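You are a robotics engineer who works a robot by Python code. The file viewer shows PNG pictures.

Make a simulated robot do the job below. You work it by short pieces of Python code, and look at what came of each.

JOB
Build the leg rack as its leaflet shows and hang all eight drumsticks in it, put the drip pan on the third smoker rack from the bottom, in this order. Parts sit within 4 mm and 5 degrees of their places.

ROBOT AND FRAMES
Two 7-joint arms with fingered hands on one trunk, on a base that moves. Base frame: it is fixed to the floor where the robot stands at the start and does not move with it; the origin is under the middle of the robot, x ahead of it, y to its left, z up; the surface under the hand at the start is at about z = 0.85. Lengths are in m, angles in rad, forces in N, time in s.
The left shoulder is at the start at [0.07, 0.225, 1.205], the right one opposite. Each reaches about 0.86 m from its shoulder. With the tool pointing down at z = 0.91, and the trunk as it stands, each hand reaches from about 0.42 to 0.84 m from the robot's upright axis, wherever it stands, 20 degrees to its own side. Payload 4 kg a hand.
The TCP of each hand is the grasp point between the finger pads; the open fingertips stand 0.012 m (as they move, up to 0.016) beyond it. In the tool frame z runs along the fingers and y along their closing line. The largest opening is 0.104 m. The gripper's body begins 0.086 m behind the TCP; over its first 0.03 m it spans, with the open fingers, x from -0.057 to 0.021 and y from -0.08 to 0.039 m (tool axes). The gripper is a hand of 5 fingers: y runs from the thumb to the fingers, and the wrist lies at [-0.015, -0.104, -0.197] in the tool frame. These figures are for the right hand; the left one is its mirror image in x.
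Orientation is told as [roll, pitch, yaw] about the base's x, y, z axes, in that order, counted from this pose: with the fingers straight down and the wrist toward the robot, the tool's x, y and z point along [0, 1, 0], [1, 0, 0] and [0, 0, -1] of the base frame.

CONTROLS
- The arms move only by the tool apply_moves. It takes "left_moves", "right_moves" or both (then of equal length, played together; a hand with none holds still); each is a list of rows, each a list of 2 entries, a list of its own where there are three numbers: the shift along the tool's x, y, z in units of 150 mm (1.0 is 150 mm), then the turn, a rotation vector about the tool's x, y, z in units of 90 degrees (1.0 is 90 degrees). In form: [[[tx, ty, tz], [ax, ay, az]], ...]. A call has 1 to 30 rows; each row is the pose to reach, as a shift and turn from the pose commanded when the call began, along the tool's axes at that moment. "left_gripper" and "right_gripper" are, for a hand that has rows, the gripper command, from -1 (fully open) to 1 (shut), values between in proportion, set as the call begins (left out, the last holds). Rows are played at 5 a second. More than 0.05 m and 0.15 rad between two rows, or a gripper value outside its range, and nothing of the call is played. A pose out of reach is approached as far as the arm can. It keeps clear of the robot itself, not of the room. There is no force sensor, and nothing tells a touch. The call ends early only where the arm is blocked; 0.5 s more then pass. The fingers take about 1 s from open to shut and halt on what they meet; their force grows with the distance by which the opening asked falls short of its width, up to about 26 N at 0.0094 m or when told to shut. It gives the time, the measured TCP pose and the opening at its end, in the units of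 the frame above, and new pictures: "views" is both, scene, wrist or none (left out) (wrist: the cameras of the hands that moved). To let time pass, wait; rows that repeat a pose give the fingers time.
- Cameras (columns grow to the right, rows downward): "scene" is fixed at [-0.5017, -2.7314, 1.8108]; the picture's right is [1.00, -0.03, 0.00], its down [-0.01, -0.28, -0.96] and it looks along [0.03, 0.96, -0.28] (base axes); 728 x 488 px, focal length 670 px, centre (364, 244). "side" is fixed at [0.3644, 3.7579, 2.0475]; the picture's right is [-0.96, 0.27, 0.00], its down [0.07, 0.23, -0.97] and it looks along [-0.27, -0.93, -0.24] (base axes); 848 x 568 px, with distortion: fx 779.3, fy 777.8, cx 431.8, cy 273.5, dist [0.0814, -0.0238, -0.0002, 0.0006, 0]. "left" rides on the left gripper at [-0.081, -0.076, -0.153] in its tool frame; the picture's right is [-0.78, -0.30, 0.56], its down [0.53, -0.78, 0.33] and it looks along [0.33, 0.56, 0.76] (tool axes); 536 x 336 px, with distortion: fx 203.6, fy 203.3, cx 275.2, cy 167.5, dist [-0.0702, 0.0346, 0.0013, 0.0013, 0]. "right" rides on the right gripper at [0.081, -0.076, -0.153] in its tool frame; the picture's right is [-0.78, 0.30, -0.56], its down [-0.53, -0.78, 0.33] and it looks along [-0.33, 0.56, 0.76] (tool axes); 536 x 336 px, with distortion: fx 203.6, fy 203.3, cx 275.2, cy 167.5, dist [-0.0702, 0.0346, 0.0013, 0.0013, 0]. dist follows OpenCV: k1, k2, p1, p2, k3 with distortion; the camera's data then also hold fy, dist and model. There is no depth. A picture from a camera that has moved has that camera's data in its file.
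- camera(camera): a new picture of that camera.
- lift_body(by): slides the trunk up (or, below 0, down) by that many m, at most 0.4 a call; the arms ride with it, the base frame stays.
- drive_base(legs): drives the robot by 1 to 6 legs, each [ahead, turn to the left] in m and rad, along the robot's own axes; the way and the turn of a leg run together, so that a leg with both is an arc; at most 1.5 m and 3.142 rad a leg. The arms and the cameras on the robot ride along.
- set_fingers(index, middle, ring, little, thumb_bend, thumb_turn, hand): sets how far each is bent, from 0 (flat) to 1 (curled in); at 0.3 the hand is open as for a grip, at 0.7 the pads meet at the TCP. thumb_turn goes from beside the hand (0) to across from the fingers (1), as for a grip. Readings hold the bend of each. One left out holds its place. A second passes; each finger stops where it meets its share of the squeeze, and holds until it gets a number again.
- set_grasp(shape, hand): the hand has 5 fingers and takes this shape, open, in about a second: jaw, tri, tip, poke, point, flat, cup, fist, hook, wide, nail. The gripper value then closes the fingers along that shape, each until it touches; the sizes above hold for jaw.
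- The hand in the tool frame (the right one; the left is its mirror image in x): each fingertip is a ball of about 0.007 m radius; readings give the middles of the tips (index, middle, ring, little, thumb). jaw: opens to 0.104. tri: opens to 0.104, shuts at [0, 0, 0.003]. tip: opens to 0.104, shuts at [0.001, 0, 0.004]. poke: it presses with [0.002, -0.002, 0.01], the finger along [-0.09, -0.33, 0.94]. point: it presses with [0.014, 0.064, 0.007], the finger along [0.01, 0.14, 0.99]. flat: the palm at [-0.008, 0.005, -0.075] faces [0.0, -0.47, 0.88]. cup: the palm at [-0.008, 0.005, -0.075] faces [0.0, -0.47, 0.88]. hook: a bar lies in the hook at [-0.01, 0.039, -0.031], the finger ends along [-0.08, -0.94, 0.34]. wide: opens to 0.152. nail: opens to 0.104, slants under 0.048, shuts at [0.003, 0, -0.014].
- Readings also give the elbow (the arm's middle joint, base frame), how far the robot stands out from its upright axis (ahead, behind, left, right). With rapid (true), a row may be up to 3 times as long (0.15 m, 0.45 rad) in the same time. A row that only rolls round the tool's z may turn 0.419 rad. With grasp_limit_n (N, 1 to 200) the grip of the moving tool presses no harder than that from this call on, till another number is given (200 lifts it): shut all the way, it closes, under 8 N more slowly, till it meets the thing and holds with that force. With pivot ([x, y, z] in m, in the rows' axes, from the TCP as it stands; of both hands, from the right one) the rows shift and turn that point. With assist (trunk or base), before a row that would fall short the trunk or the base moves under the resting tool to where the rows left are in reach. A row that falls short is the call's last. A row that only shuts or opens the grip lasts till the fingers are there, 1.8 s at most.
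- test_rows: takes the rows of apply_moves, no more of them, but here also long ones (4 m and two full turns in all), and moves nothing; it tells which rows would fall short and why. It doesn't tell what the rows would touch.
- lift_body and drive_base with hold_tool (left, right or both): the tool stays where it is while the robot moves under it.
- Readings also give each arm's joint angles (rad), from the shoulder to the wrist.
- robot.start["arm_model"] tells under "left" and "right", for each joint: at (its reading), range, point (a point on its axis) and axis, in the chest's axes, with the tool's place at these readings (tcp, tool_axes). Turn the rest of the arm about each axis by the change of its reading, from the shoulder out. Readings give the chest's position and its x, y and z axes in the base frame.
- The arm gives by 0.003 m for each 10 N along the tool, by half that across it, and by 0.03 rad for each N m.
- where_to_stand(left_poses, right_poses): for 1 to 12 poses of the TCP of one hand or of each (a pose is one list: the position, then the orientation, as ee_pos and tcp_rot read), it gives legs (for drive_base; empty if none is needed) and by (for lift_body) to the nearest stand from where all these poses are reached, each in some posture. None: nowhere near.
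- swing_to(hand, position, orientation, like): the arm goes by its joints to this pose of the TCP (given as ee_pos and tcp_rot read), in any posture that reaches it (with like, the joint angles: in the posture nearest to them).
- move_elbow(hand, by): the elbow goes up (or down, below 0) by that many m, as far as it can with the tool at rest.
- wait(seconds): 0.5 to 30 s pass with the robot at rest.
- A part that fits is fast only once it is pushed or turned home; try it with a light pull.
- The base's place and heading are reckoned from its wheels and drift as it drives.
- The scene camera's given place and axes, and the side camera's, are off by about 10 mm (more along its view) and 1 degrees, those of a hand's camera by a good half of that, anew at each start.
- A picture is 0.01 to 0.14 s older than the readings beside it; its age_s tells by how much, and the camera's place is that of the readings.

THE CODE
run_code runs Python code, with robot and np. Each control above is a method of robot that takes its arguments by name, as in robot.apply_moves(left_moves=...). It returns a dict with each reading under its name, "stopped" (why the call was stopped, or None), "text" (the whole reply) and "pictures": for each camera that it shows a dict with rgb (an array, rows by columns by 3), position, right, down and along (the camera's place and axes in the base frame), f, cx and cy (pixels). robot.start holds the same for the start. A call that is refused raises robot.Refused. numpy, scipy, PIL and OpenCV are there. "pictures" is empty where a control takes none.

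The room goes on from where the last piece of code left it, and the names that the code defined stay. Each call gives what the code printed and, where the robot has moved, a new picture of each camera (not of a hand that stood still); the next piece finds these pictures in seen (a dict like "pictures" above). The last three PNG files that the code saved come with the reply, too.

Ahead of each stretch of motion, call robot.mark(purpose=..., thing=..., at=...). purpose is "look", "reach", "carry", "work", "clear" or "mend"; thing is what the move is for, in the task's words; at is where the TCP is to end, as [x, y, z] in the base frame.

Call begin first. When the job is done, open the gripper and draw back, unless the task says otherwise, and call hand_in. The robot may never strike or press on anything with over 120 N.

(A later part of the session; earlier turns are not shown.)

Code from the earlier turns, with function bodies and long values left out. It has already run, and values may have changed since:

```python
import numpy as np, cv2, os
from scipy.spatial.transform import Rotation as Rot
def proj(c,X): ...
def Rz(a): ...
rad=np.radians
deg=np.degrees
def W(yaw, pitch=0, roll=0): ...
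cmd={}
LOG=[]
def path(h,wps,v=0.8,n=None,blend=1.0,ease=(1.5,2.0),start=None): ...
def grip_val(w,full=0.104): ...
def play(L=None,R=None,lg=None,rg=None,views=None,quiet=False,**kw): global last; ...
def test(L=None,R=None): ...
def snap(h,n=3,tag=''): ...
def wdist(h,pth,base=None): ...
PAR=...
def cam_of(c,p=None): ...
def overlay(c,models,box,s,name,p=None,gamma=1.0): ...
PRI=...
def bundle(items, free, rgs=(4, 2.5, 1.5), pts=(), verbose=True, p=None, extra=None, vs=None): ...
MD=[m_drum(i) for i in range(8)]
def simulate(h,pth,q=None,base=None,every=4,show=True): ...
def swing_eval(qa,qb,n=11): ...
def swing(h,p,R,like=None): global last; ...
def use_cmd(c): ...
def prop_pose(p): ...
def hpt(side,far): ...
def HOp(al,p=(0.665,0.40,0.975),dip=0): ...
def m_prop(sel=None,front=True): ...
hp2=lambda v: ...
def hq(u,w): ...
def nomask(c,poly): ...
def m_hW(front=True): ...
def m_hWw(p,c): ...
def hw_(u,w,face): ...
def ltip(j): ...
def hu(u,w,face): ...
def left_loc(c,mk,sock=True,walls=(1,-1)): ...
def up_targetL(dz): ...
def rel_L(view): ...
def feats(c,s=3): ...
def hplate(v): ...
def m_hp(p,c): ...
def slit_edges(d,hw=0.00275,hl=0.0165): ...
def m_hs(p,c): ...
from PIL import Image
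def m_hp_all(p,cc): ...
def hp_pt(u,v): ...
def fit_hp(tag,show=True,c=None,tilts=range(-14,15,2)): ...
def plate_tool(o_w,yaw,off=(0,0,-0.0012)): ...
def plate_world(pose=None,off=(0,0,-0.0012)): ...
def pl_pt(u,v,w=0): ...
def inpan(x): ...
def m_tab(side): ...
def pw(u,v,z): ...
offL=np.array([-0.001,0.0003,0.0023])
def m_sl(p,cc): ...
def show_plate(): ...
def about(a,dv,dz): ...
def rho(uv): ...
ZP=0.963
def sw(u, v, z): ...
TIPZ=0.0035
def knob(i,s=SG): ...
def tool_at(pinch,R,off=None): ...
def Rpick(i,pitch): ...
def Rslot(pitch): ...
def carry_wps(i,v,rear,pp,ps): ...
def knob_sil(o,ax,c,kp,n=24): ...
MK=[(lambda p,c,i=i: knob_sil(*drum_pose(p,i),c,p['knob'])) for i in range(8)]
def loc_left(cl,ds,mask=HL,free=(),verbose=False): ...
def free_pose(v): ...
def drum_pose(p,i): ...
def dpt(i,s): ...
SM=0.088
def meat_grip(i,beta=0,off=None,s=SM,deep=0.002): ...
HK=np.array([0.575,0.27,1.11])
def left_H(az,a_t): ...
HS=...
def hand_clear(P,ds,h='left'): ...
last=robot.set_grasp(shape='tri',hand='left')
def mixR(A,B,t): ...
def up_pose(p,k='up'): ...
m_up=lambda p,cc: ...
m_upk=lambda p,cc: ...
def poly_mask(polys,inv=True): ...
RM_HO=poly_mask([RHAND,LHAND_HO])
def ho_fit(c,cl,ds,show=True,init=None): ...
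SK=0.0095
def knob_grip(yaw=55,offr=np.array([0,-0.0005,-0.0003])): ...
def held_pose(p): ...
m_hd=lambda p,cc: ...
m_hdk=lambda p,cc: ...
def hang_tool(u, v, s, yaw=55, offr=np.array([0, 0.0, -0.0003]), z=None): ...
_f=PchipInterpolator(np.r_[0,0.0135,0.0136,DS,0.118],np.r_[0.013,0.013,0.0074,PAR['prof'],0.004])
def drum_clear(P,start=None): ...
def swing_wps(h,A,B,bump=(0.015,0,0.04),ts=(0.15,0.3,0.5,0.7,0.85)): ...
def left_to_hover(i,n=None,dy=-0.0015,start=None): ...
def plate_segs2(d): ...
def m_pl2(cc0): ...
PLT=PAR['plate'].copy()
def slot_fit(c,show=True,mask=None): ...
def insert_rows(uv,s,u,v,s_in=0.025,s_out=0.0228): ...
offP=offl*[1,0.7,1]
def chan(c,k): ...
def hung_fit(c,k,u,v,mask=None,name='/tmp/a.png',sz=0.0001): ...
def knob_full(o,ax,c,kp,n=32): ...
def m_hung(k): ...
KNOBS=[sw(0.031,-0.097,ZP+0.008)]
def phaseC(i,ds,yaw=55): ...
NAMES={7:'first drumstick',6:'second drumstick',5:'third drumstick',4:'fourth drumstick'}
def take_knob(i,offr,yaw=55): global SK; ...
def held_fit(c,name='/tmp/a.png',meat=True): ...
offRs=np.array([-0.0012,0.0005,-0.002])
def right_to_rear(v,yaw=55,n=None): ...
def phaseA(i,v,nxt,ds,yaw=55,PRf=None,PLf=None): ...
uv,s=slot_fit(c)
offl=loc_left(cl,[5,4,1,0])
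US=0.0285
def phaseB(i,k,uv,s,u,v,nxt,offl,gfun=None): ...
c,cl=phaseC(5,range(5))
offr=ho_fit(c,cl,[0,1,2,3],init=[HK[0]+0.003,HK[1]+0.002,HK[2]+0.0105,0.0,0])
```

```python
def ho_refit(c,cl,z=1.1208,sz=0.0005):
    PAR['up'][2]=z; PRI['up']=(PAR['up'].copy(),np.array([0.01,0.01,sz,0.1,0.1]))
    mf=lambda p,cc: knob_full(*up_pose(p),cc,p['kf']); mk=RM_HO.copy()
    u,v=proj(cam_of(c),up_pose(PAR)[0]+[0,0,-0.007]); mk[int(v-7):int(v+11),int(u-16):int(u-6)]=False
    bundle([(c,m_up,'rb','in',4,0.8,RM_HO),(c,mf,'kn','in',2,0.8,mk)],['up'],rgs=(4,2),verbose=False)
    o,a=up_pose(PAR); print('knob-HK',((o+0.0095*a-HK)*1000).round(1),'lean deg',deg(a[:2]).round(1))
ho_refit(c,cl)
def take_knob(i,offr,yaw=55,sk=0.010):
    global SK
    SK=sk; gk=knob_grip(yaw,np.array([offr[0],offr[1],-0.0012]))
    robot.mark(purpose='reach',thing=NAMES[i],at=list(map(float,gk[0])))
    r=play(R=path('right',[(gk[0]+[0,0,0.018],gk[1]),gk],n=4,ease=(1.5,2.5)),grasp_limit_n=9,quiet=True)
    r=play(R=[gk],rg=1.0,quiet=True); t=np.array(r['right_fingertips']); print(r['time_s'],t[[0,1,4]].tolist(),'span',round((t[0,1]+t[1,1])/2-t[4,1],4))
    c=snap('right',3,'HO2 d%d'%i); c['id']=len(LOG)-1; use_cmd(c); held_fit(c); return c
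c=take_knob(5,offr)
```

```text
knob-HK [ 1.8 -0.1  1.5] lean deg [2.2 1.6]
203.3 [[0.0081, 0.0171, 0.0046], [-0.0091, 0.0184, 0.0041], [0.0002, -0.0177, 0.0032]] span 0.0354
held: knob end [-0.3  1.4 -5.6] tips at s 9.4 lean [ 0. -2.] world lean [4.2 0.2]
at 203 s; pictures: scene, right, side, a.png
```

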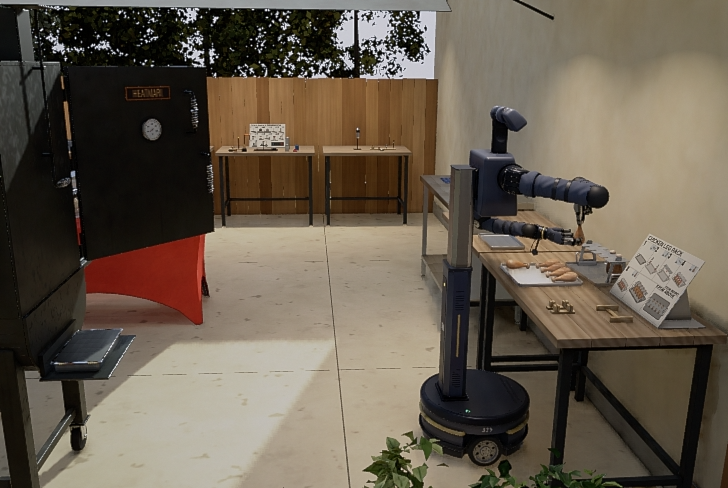

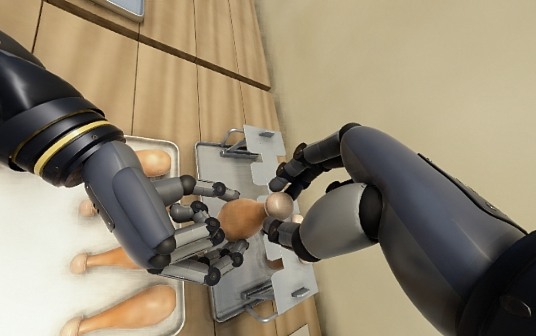

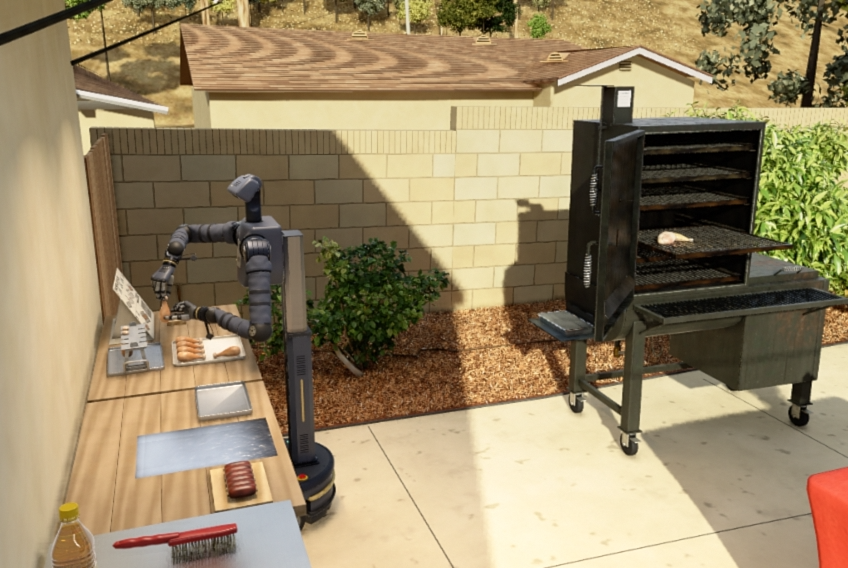

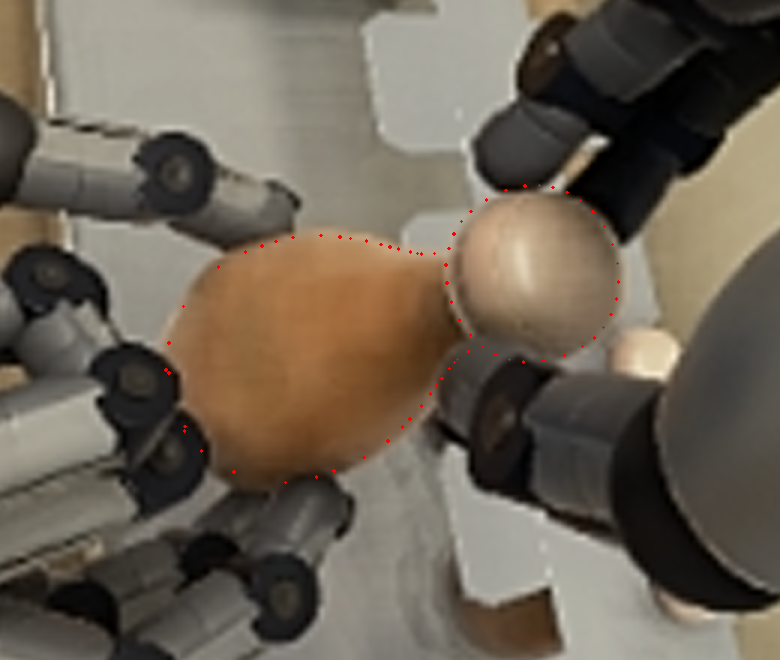

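```python
offRs=np.array([-0.0025,0.0007,-0.002])
c,cl=phaseA(5,0.032,4,range(5),yaw=45)
held_fit(c,meat=False); uv,s=slot_fit(c)
offl=loc_left(cl,[4,0]); overlay(cl,[MD[4],MK[0]],(150,160,400,336),4,'/tmp/c.png')
hung_fit(c,'k1',0.031,-0.033,name=None)
```

```text
18 17 [78. 78. 73. 62. 46. 38. 36. 35. 34. 33. 29. 22. 14. 11. 11.  9.  8.] 43.0 0.277 0.566
208.3 None span 0.0344
held: knob end [ 0.   1.  -6.6] tips at s 10.4 lean [ 0.1 -2. ] world lean [0. 0.]
{109: (84, 0.18)} []
v109 [-0.0021  0.0007 -0.0014 -0.0023  0.0012  0.0015] sd [0.5 0.4 0.2 2.2 2.8 1.3]
fit-cmd [-2.6  0.4 -1.6] neck at u,v [63.4 31.7] plate top at s 25.4 lean [-0.   0.1]
fit-cmd [-1.4  1.8  3.1] [-0.01  0.46  0.03]
k1 [ 30.8 -33.3   0. ]
at 208 s; pictures: scene, right, left, side, a.png, b.png, c.png
```

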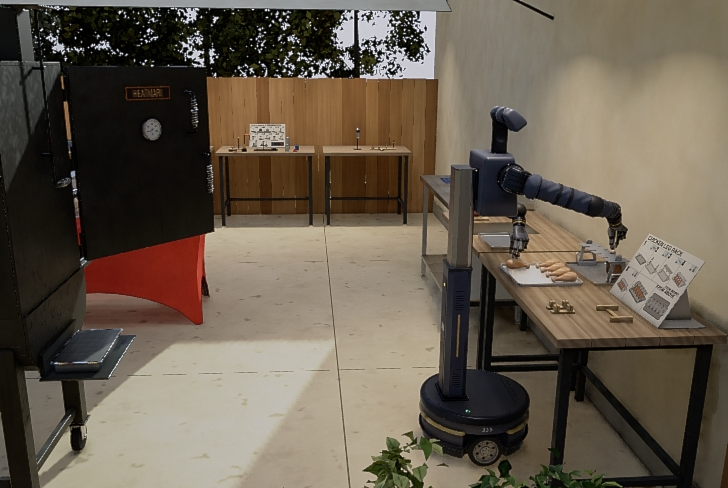

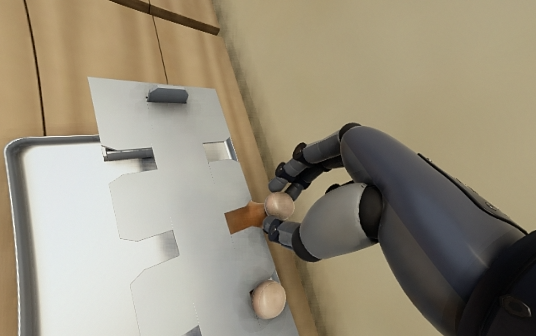

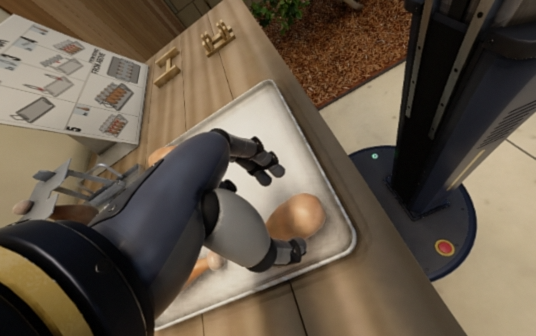

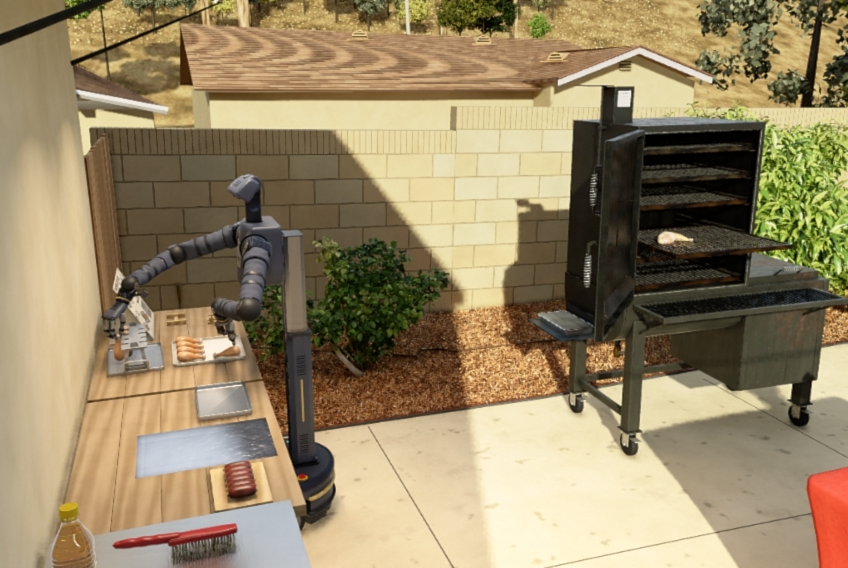

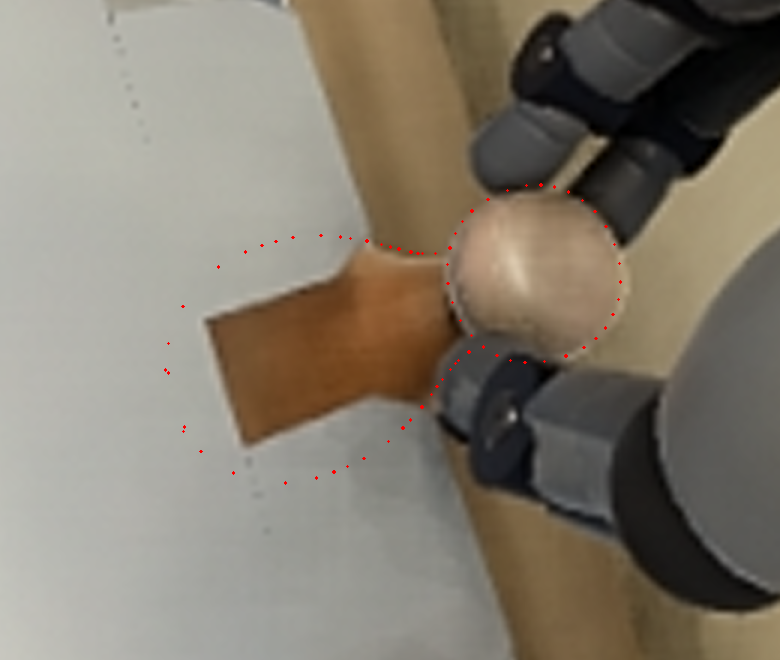

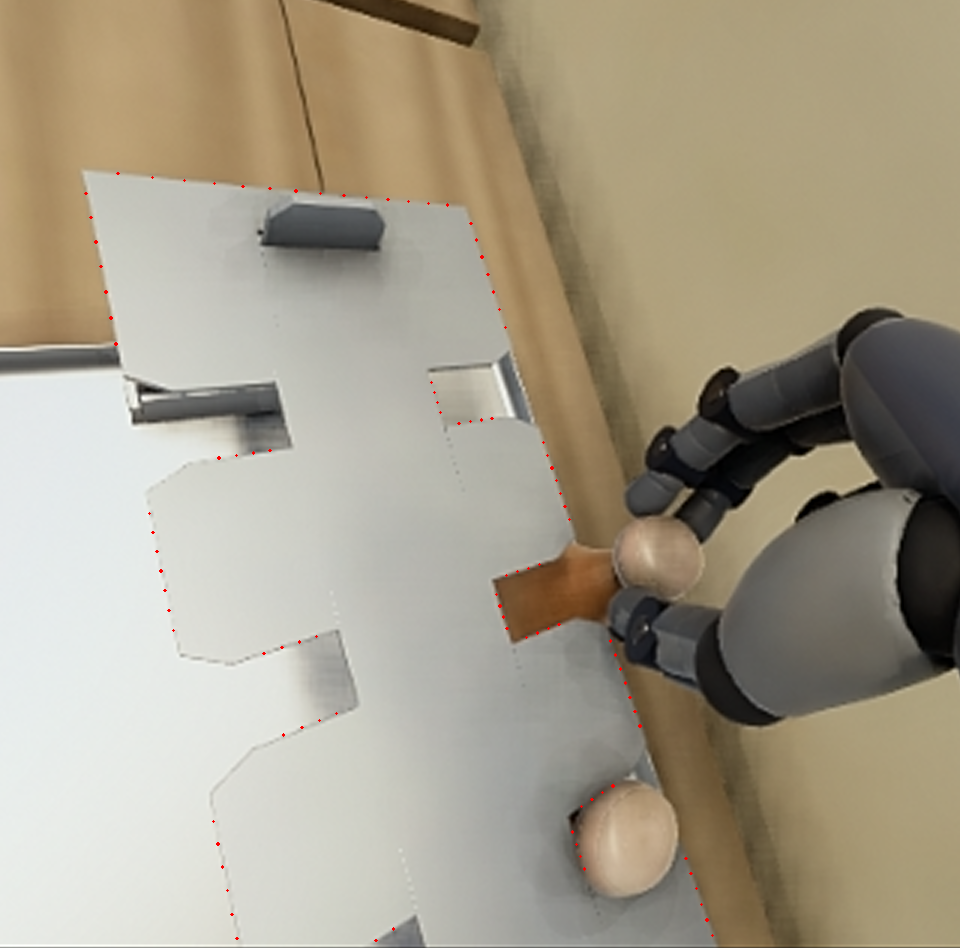

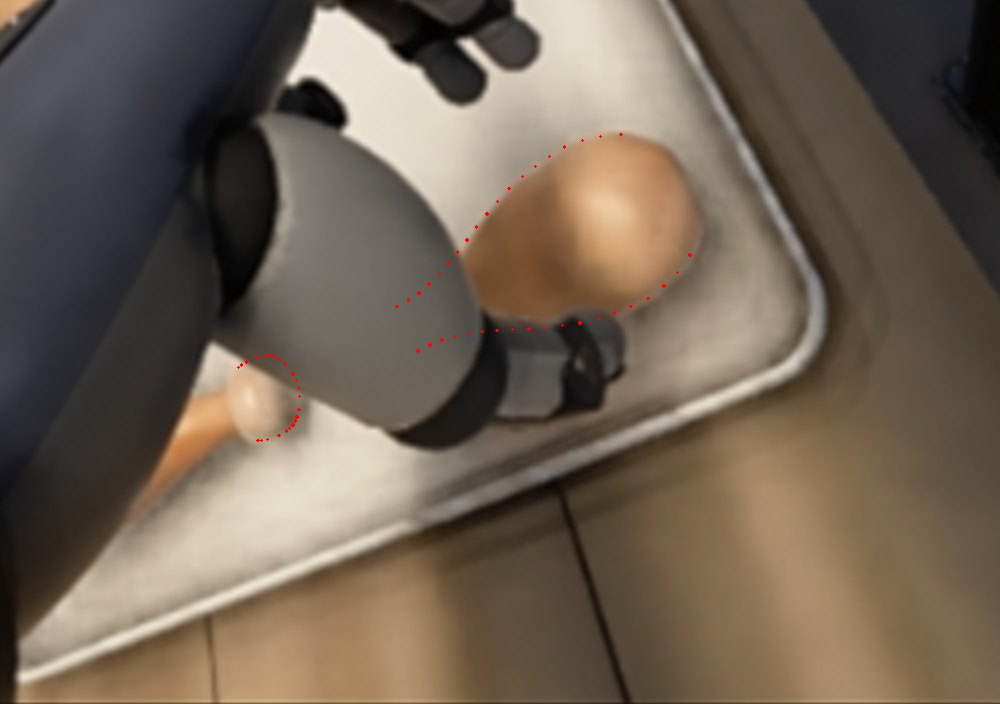

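```python
US=0.0274
c=phaseB(5,'k2',uv,s,US,0.0325,4,offl)
Image.open('/tmp/a.png').save('/tmp/b.png')
assert abs(PAR['k2'][0]-0.029)<0.003 and 0.036<last['left_gripper_width']<0.046
c,cl=phaseC(4,range(4),yaw=50)
offr=ho_fit(c,cl,[0,1,2,3],init=[HK[0]+0.003,HK[1]+0.002,HK[2]+0.0105,0.0,0]); ho_refit(c,cl)
```

```text
fit-cmd [-1.9  0.4 -1.1] neck at u,v [28.1 32.4] plate top at s 20.6 lean [0.1 0. ]
211.5 left [[-0.0092, 0.0283, 0.0044], [0.0092, 0.0272, 0.0041], [0.0, -0.0309, 0.0032]] 0.044
fit-cmd [-2.5  0.5 -1.2] neck at u,v [26.8 32.6] plate top at s 19.3 lean [0.  0.2]
k2 [28.4 31.7  0. ]
18 43.0 0.283 min z after lift 0.921
215.6 None [[-0.0087, 0.0265, 0.0043], [0.0099, 0.0278, 0.0048], [0.0254, -0.004, -0.0659], [0.037, -0.0062, -0.071], [-0.0003, -0.0297, 0.0032]] 0.0418
{114: (44, 0.29), 113: (6, 0.3)} []
up [0.5739 0.2718 1.1253 0.0338 0.0106] sd [0.8 0.3 0.9 8.8 6.1]
right fit-cmd [-0.8 -0.1 -0.6] knob-HK [-0.8  1.9  5.8] lean deg [1.9 0.6]
knob-HK [1.3 2.  1.6] lean deg [1.8 0.9]
at 216 s; pictures: scene, right, left, side, b.png, a.png
```

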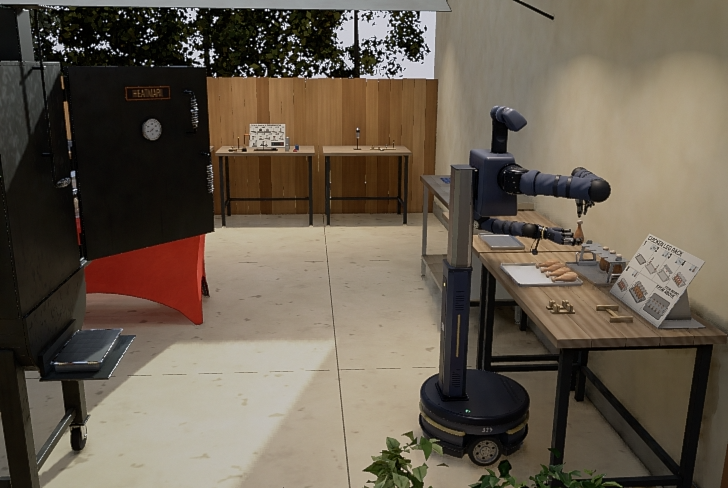

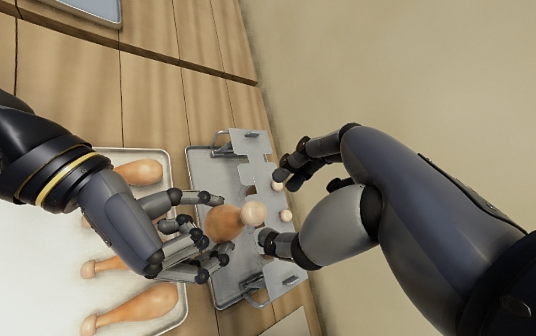

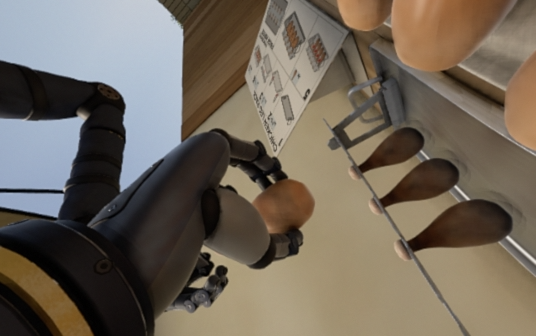

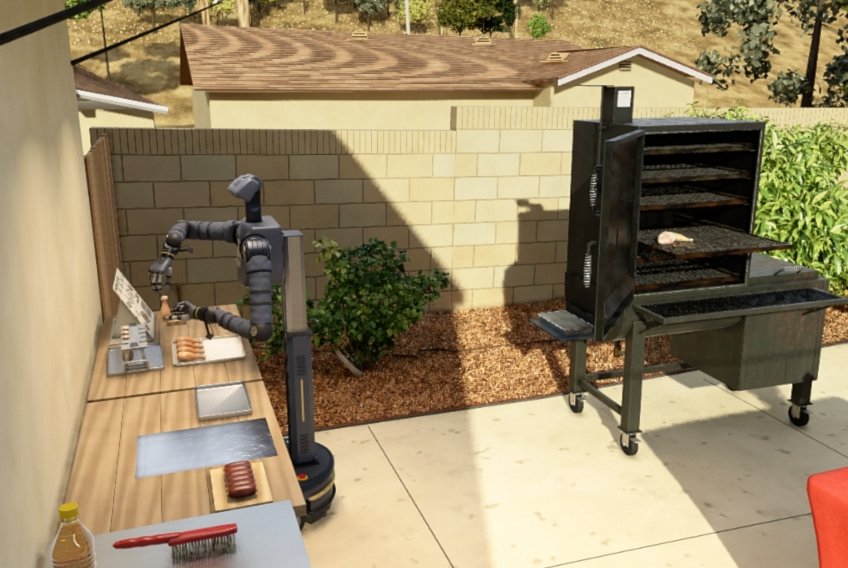

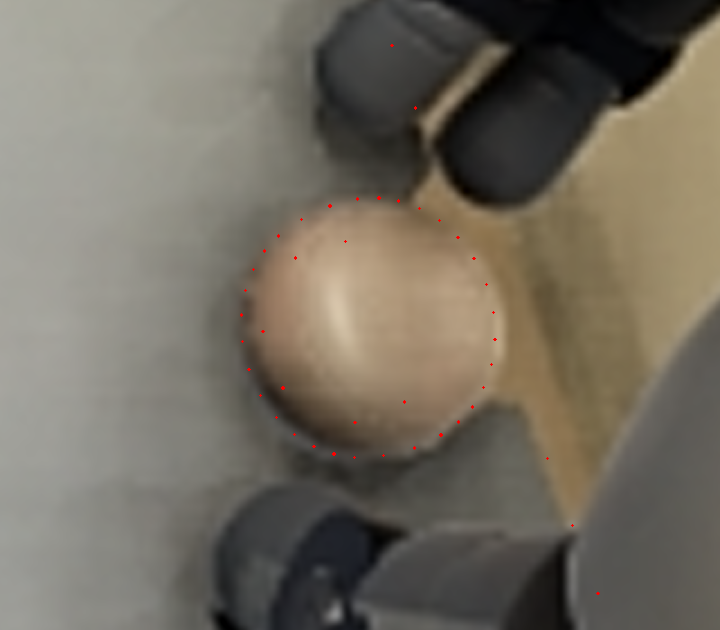

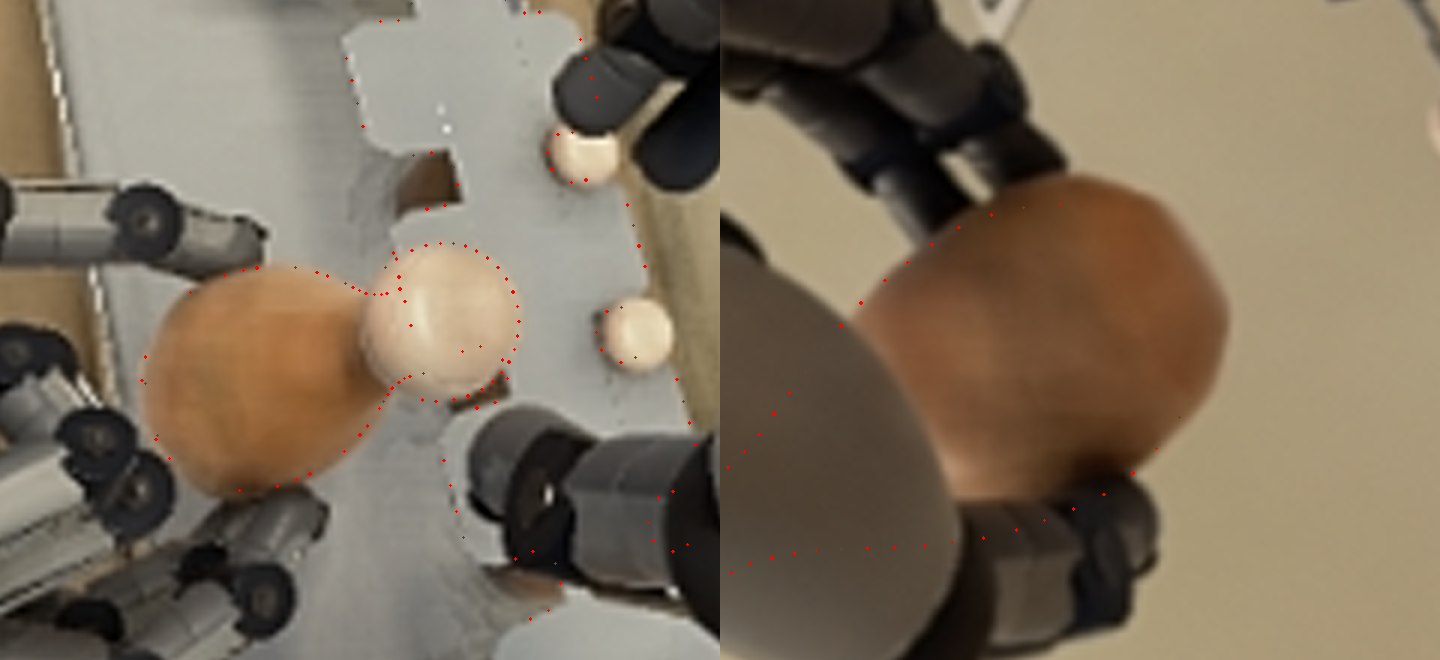

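```python
ho_refit(c,cl,z=1.1226)
def far_grip(i,beta,off):
    g,a_t=meat_grip(i,0,off); o,a=drum_pose(PAR,i); m=o+SM*a
    R=Rot.from_rotvec(g[1][:,1]*rad(beta)).as_matrix()@g[1]
    if R[0,2]<g[1][0,2]: R=Rot.from_rotvec(-g[1][:,1]*rad(beta)).as_matrix()@g[1]
    return (m-R@[0,0,TIPZ-0.002]-off,R),R.T@a
def far_H(phi_,beta,HK_=None):
    R=Rz(rad(phi_))@W(90,90-beta); m=(HK if HK_ is None else HK_)-[0,0,SM-0.0095]; return (m-R@[0,0,TIPZ-0.002]-offL,R)
qL=np.array(last['left_joint angles'])
for beta in (0,20):
  for ph in (-60,-90,-115):
    g,a_t=far_grip(3,beta,offL); H=far_H(ph,beta); hv=(g[0]+[0,0,0.045],g[1])
    P0=path('left',swing_wps('left',cmd['left'],hv)+[g]); q=simulate('left',P0,show=False)
    up=(g[0]+[0,0,0.04],g[1]); P=path('left',[up]+swing_wps('left',up,H,bump=(0,0,0.03)),start=g,v=0.85)
    print('beta',beta,'phi',ph,'axis at H',(H[1]@a_t).round(2),len(P),'wd',wdist('left',P).min().round(2),wdist('left',P).max().round(2),'q pick',q.round(2)); simulate('left',P,q=q,every=7)
```

```text
knob-HK [0.1 1.9 3.3] lean deg [2.3 1. ]
beta 0 phi -60 axis at H [ 0.  0. -1.] 22 wd 0.38 0.45 q pick [ 0.53  0.22 -1.2   1.68  0.67 -1.   -0.44]
0 [ 0.54  0.22 -1.19  1.71  0.67 -1.04 -0.42] dq 0.03 e 0.0 elb [0.36 0.56 1.07]
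7 [ 0.23  0.22 -0.89  1.93  0.66 -0.79 -0.  ] dq 0.05 e 0.0 elb [0.27 0.56 1.03]
14 [-0.14  0.11 -0.6   1.98  0.73 -0.41  0.28] dq 0.06 e 0.0 elb [0.16 0.52 1.02]
21 [-0.34  0.04 -0.42  1.93  0.99 -0.05  0.48] dq 0.01 e 0.0 elb [0.1  0.5  1.03]
beta 0 phi -90 axis at H [ 0.  0. -1.] 20 wd 0.4 0.45 q pick [ 0.53  0.22 -1.2   1.68  0.67 -1.   -0.44]
0 [ 0.54  0.22 -1.19  1.71  0.67 -1.04 -0.42] dq 0.03 e 0.0 elb [0.36 0.56 1.07]
7 [ 0.31  0.31 -0.88  1.89  0.99 -0.88 -0.11] dq 0.05 e 0.0 elb [0.29 0.59 1.04]
14 [ 0.05  0.33 -0.59  1.87  1.44 -0.61  0.03] dq 0.08 e 0.0 elb [0.22 0.6  1.03]
19 [-0.07  0.28 -0.4   1.78  1.75 -0.54  0.06] dq 0.01 e 0.0 elb [0.18 0.58 1.02]
beta 0 phi -115 axis at H [ 0.  0. -1.] 18 wd 0.43 0.5 q pick [ 0.53  0.22 -1.2   1.68  0.67 -1.   -0.44]
0 [ 0.54  0.22 -1.19  1.71  0.67 -1.04 -0.42] dq 0.04 e 0.0 elb [0.36 0.56 1.07]
7 [ 0.39  0.34 -0.86  1.79  1.26 -1.01 -0.22] dq 0.09 e 0.0 elb [0.32 0.6  1.06]
14 [ 0.24  0.33 -0.55  1.58  1.83 -0.99 -0.09] dq 0.07 e 0.0 elb [0.28 0.6  1.04]
17 [ 0.22  0.31 -0.47  1.48  1.96 -1.   -0.03] dq 0.02 e 0.0 elb [0.27 0.6  1.04]
beta 20 phi -60 axis at H [ 0.  0. -1.] 22 wd 0.35 0.42 q pick [ 0.36  0.24 -1.22  1.79  0.17 -0.91 -0.42]
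0 [ 0.37  0.24 -1.21  1.83  0.18 -0.95 -0.41] dq 0.04 e 0.0 elb [0.31 0.56 1.04]
7 [ 0.09  0.18 -0.88  2.05  0.17 -0.87  0.03] dq 0.06 e 0.0 elb [0.23 0.54 1.02]
14 [-0.23 -0.02 -0.55  2.13  0.18 -0.68  0.42] dq 0.05 e 0.0 elb [0.13 0.48 1.02]
21 [-0.42 -0.25 -0.28  2.12  0.28 -0.56  0.72] dq 0.01 e 0.0 elb [0.08 0.4  1.05]
beta 20 phi -90 axis at H [ 0.  0. -1.] 20 wd 0.37 0.42 q pick [ 0.36  0.24 -1.22  1.79  0.17 -0.91 -0.42]
0 [ 0.37  0.24 -1.21  1.83  0.18 -0.95 -0.41] dq 0.04 e 0.0 elb [0.31 0.56 1.04]
7 [ 0.2   0.3  -0.87  2.03  0.51 -0.94 -0.04] dq 0.05 e 0.0 elb [0.26 0.58 1.03]
14 [ 0.01  0.27 -0.52  2.04  0.83 -0.81  0.34] dq 0.05 e 0.0 elb [0.21 0.58 1.02]
19 [-0.06  0.22 -0.33  1.98  0.99 -0.76  0.55] dq 0.02 e 0.0 elb [0.19 0.56 1.02]
beta 20 phi -115 axis at H [ 0. -0. -1.] 18 wd 0.39 0.45 q pick [ 0.36  0.24 -1.22  1.79  0.17 -0.91 -0.42]
0 [ 0.37  0.24 -1.21  1.83  0.18 -0.95 -0.41] dq 0.04 e 0.0 elb [0.31 0.56 1.04]
7 [ 0.32  0.35 -0.86  1.95  0.83 -1.01 -0.14] dq 0.09 e 0.0 elb [0.3  0.6  1.05]
14 [ 0.25  0.36 -0.54  1.78  1.41 -1.    0.11] dq 0.07 e 0.0 elb [0.28 0.61 1.05]
17 [ 0.25  0.35 -0.46  1.69  1.54 -1.01  0.2 ] dq 0.01 e 0.0 elb [0.28 0.61 1.04]
at 216 s; pictures: none, as the robot has not moved
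```

```python
c=take_knob(4,offr,yaw=50)
NAMES.update({3:'fifth drumstick',2:'sixth drumstick',1:'seventh drumstick',0:'eighth drumstick'})
BETA=20; PHI=-105; HK2=np.array([0.565,0.27,1.085])
def far_to_hover(i,n=None,start=None,bump=(-0.01,0,0.02)):
    g,_=far_grip(i,BETA,offP); g=(g[0]+[0,-0.0015,0],g[1]); hv=(g[0]+[0,0,0.045],g[1])
    return path('left',swing_wps('left',start or cmd['left'],hv,bump=bump),v=0.9,ease=(1.5,2.5),n=n,start=start),g
LT=[((0,-0.037,0.003),0.009),((-0.009,0.036,0.004),0.008),((0.009,0.036,0.004),0.008),((0,-0.045,-0.02),0.011),((0,0.05,-0.018),0.017)]+HS
def pair_clear(PL,PR):
    o,a=held_pose(PAR); out=[]
    for k in range(max(len(PL),len(PR))):
        pl,Rl=PL[min(k,len(PL)-1)]; pr,Rr=PR[min(k,len(PR)-1)]; ss=np.arange(0,0.118,0.004); X=pr+(o+ss[:,None]*a)@Rr.T
        out.append(min((np.linalg.norm(X-(pl+offL+Rl@np.array(x)),axis=1)-_f(ss)-r).min() for x,r in LT))
    return (np.array(out)*1000).round(0)
def planA(v,nxt,yaw,PRf,PLf):
    PR=PRf(v,yaw); p,R=cmd['left']; back=(p-0.028*R[:,2],R)
    PL,g=PLf(nxt,start=back)
    return [cmd['left']]*2+[(p-0.01*R[:,2],R),back]+PL,[cmd['right']]*2+PR
PL,PR=planA(0.096,3,35,right_to_rear,far_to_hover)
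print(len(PL),len(PR),pair_clear(PL,PR),drum_clear(PR),hand_clear(PL,range(4)),wdist('right',PR).max()); print([round(p[2],3) for p,R in PL])
```

```text
218.3 [[0.0093, 0.016, 0.0045], [-0.0092, 0.0183, 0.0042], [-0.0002, -0.0176, 0.0026]] span 0.0348
held: knob end [ 0.1  0.8 -6.6] tips at s 10.4 lean [ 1.1 -3.1] world lean [ 2.6 -0.7]
14 18 [  4.   4.   4.  19.  33.  58.  91. 128. 167. 207. 245. 282. 300. 298. 292. 285. 281. 280.] [83. 83. 80. 69. 54. 43. 38. 37. 35. 34. 33. 29. 23. 14. 11. 11.  9.  8.] [43. 43. 45. 51. 54. 64. 76. 86. 78. 69. 62. 57. 55. 55.] 0.5750375503637244
[np.float64(1.029), np.float64(1.029), np.float64(1.029), np.float64(1.029), np.float64(1.026), np.float64(1.016), np.float64(1.005), np.float64(0.993), np.float64(0.979), np.float64(0.965), np.float64(0.951), np.float64(0.937), np.float64(0.929), np.float64(0.926)]
at 218 s; pictures: scene, right, side, a.png
```

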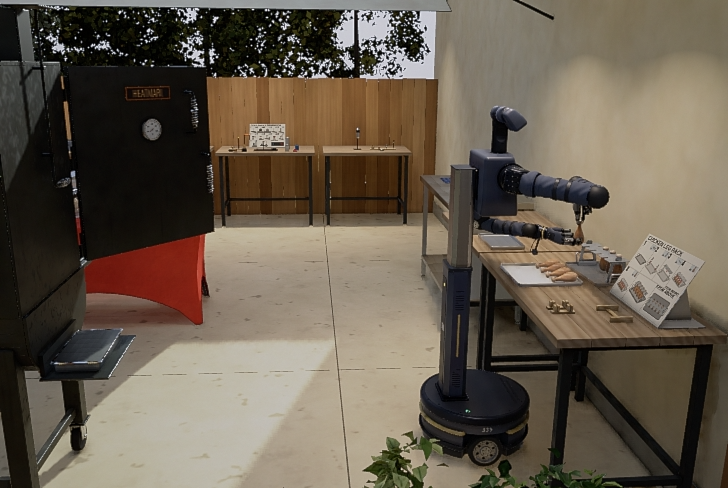

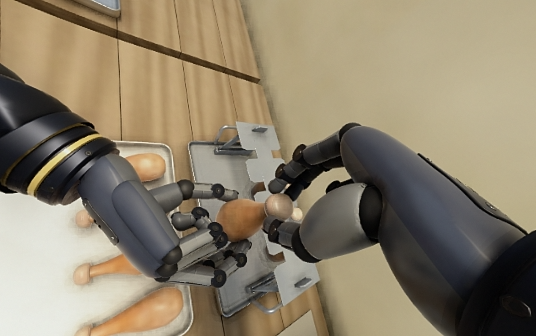

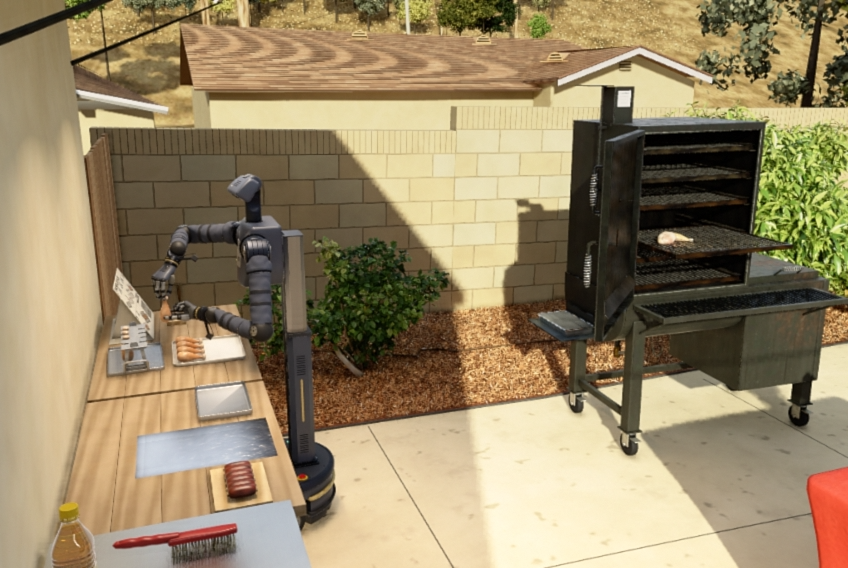

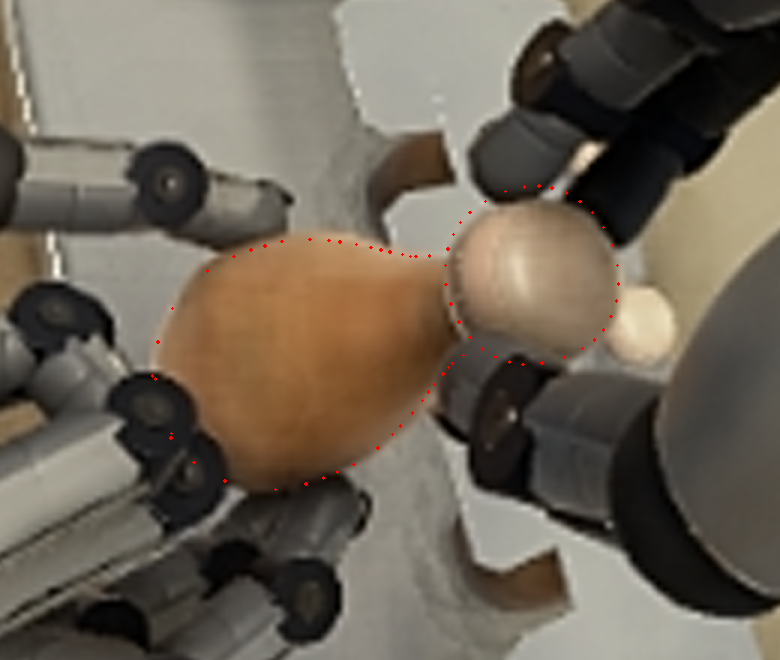

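```python
def phaseA(i,v,nxt,ds,yaw,PRf,PLf):
    PL,PR=planA(v,nxt,yaw,PRf,PLf)
    print(len(PL),len(PR),'pair',pair_clear(PL,PR)[3:].min(),'drum',drum_clear(PR).min(),'hand',hand_clear(PL,ds).min() if len(ds) else None)
    t=test(L=PL,R=PR); assert 'every row' in t, t
    robot.mark(purpose='carry',thing=NAMES[i],at=list(map(float,PR[-1][0])))
    r=play(L=PL,R=PR,lg=grip_val(0.058),quiet=True); t=np.array(r['right_fingertips']); print(r['time_s'],r['stopped'],'span',round((t[0,1]+t[1,1])/2-t[4,1],4))
    c=snap('right',3,'pre d%d'%i); c['id']=len(LOG)-1; use_cmd(c)
    cl=snap('left',3,'hover %s'%nxt); cl['id']=len(LOG)-1
    return c,cl
c,cl=phaseA(4,0.096,3,range(4),35,right_to_rear,far_to_hover)
held_fit(c,meat=False); uv,s=slot_fit(c)
offl=loc_left(cl,[3,2,1],free=['d3'],verbose=True); overlay(cl,[MD[3],MD[2],MK[2],MK[3]],(220,120,470,336),4,'/tmp/c.png')
hung_fit(c,'k2',0.029,0.032,name=None)
```

```text
14 18 pair 19.0 drum 8.0 hand 43.0
223.0 None span 0.033
held: knob end [-0.5  0.2 -6.8] tips at s 10.6 lean [ 1.1 -3.1] world lean [-0. -0.]
{116: (47, 0.08)} []
v116 [-0.0006  0.0002 -0.0019 -0.0005  0.0007  0.0004] sd [0.6 0.6 0.3 3.2 3.5 1.8]
fit-cmd [-1.8  0.3 -0.2] neck at u,v [64.5 94.7] plate top at s 26.0 lean [-0.  0.]
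{117: (146, 0.38)} []
v117 [-0.0028 -0.0004 -0.0013  0.0035 -0.0061  0.0021] sd [0.7 0.5 0.4 2.1 2.  1.9]
d3 [0.5232 0.1799 0.0632] sd [0.3 0.3 4. ]
fit-cmd [-2.1 -0.2  5.5] [0.24 0.25 0.1 ]
k2 [29.  31.3  0. ]
at 223 s; pictures: scene, right, left, side, a.png, b.png, c.png
```

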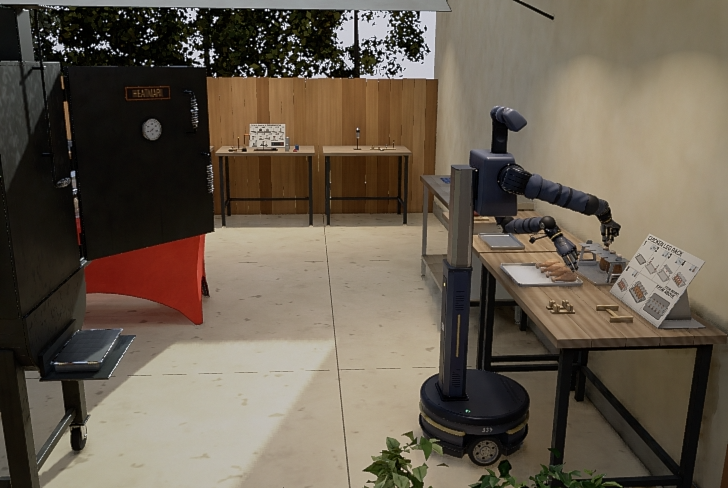

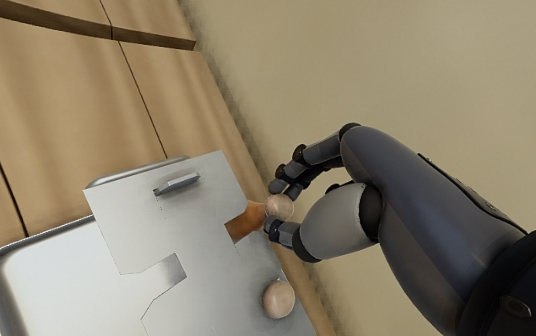

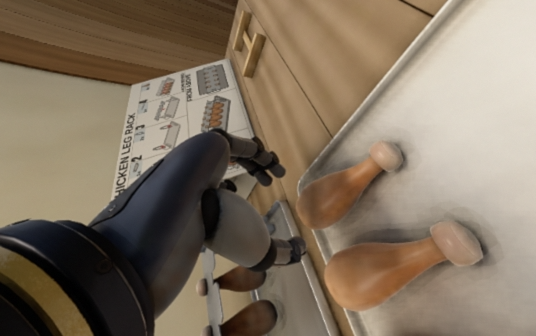

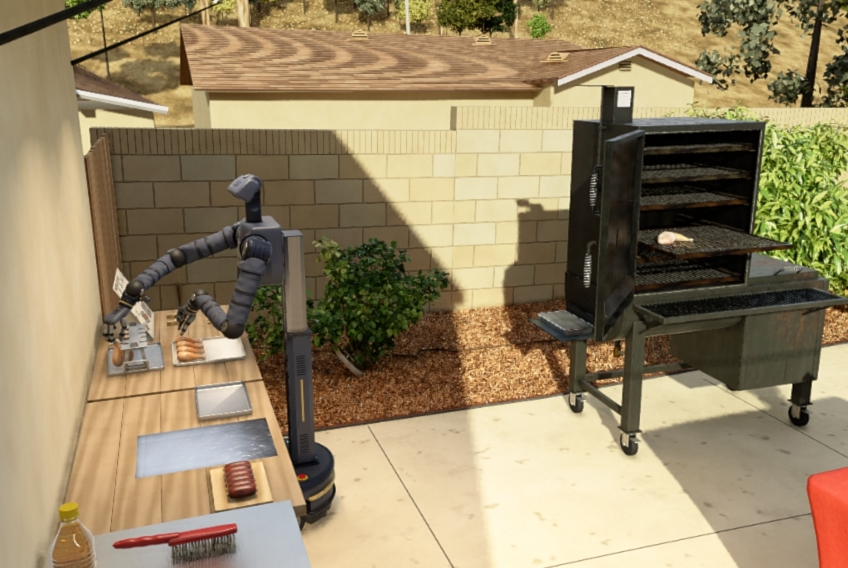

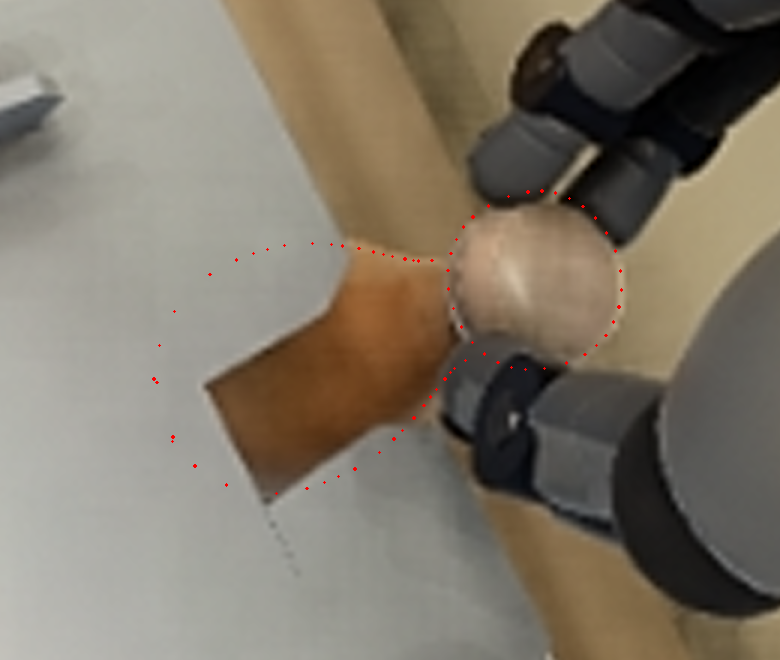

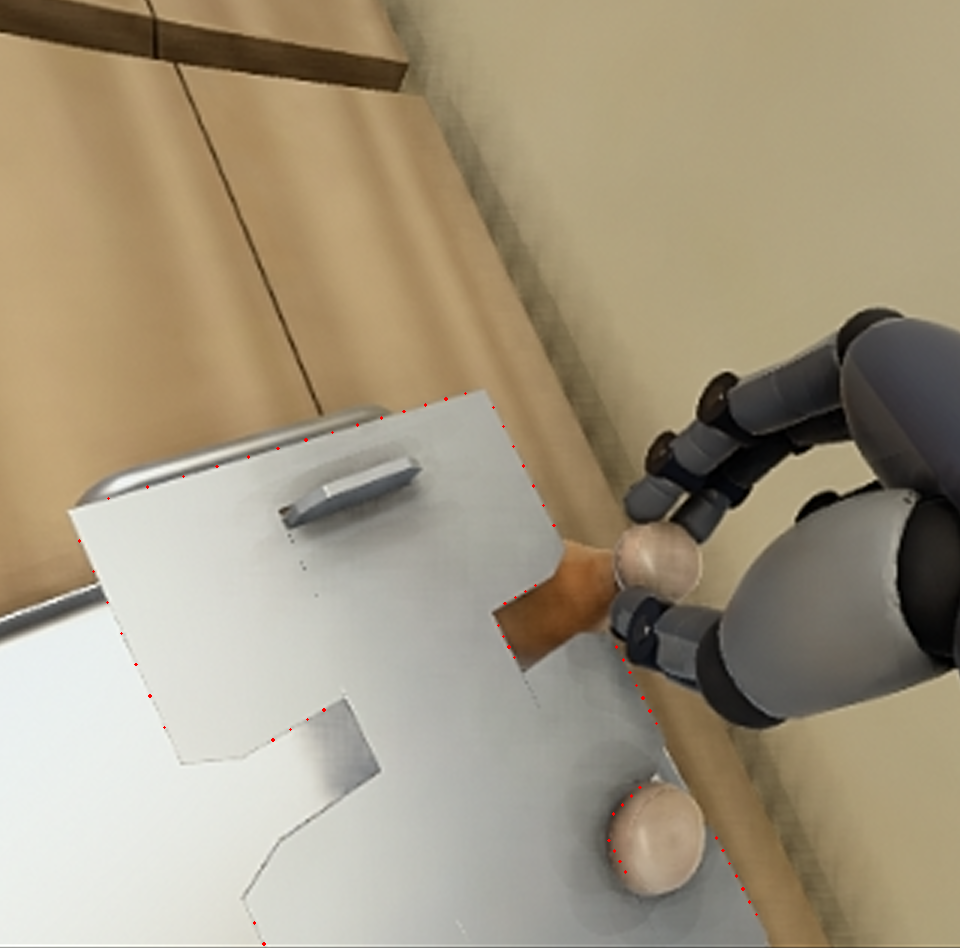

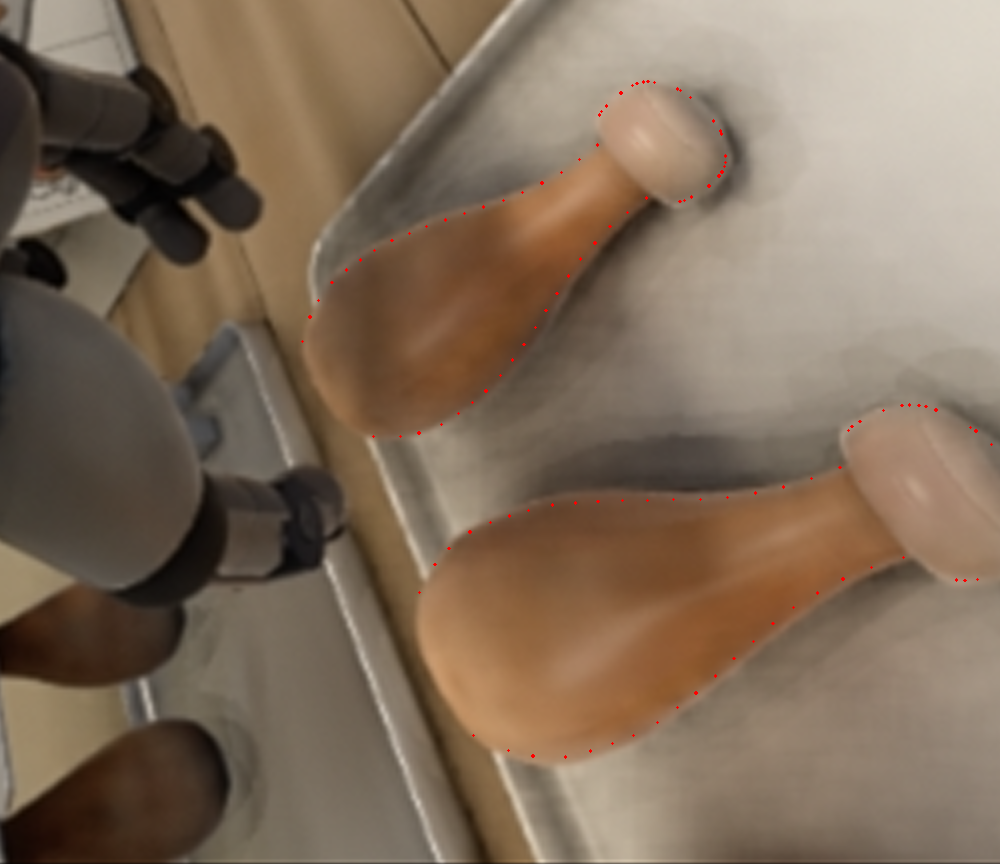

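```python
gfar=lambda i,off: far_grip(i,BETA,np.array([off[0],off[1]*0.7,np.clip(off[2],0.002,0.0038)]))[0]
c=phaseB(4,'k3',uv,s,US,0.0965,3,offl,gfun=gfar)
cl=snap('left',3,'grip d3'); cl['id']=len(LOG)-1
overlay(cl,[MD[3],MK[3]],(200,110,420,300),4,'/tmp/b.png')
```

```text
fit-cmd [-1.5  0.3 -1. ] neck at u,v [27.7 96.5] plate top at s 19.6 lean [-0.   0.1]
226.2 left [[-0.0092, 0.0267, 0.0039], [0.0087, 0.0272, 0.0042], [0.0005, -0.0301, 0.0035]] 0.0414
fit-cmd [-2. -0. -1.] neck at u,v [26.8 96.2] plate top at s 19.6 lean [-0.   0.2]
k3 [30.4 94.7 -0. ]
at 226 s; pictures: scene, right, left, side, a.png, b.png
```

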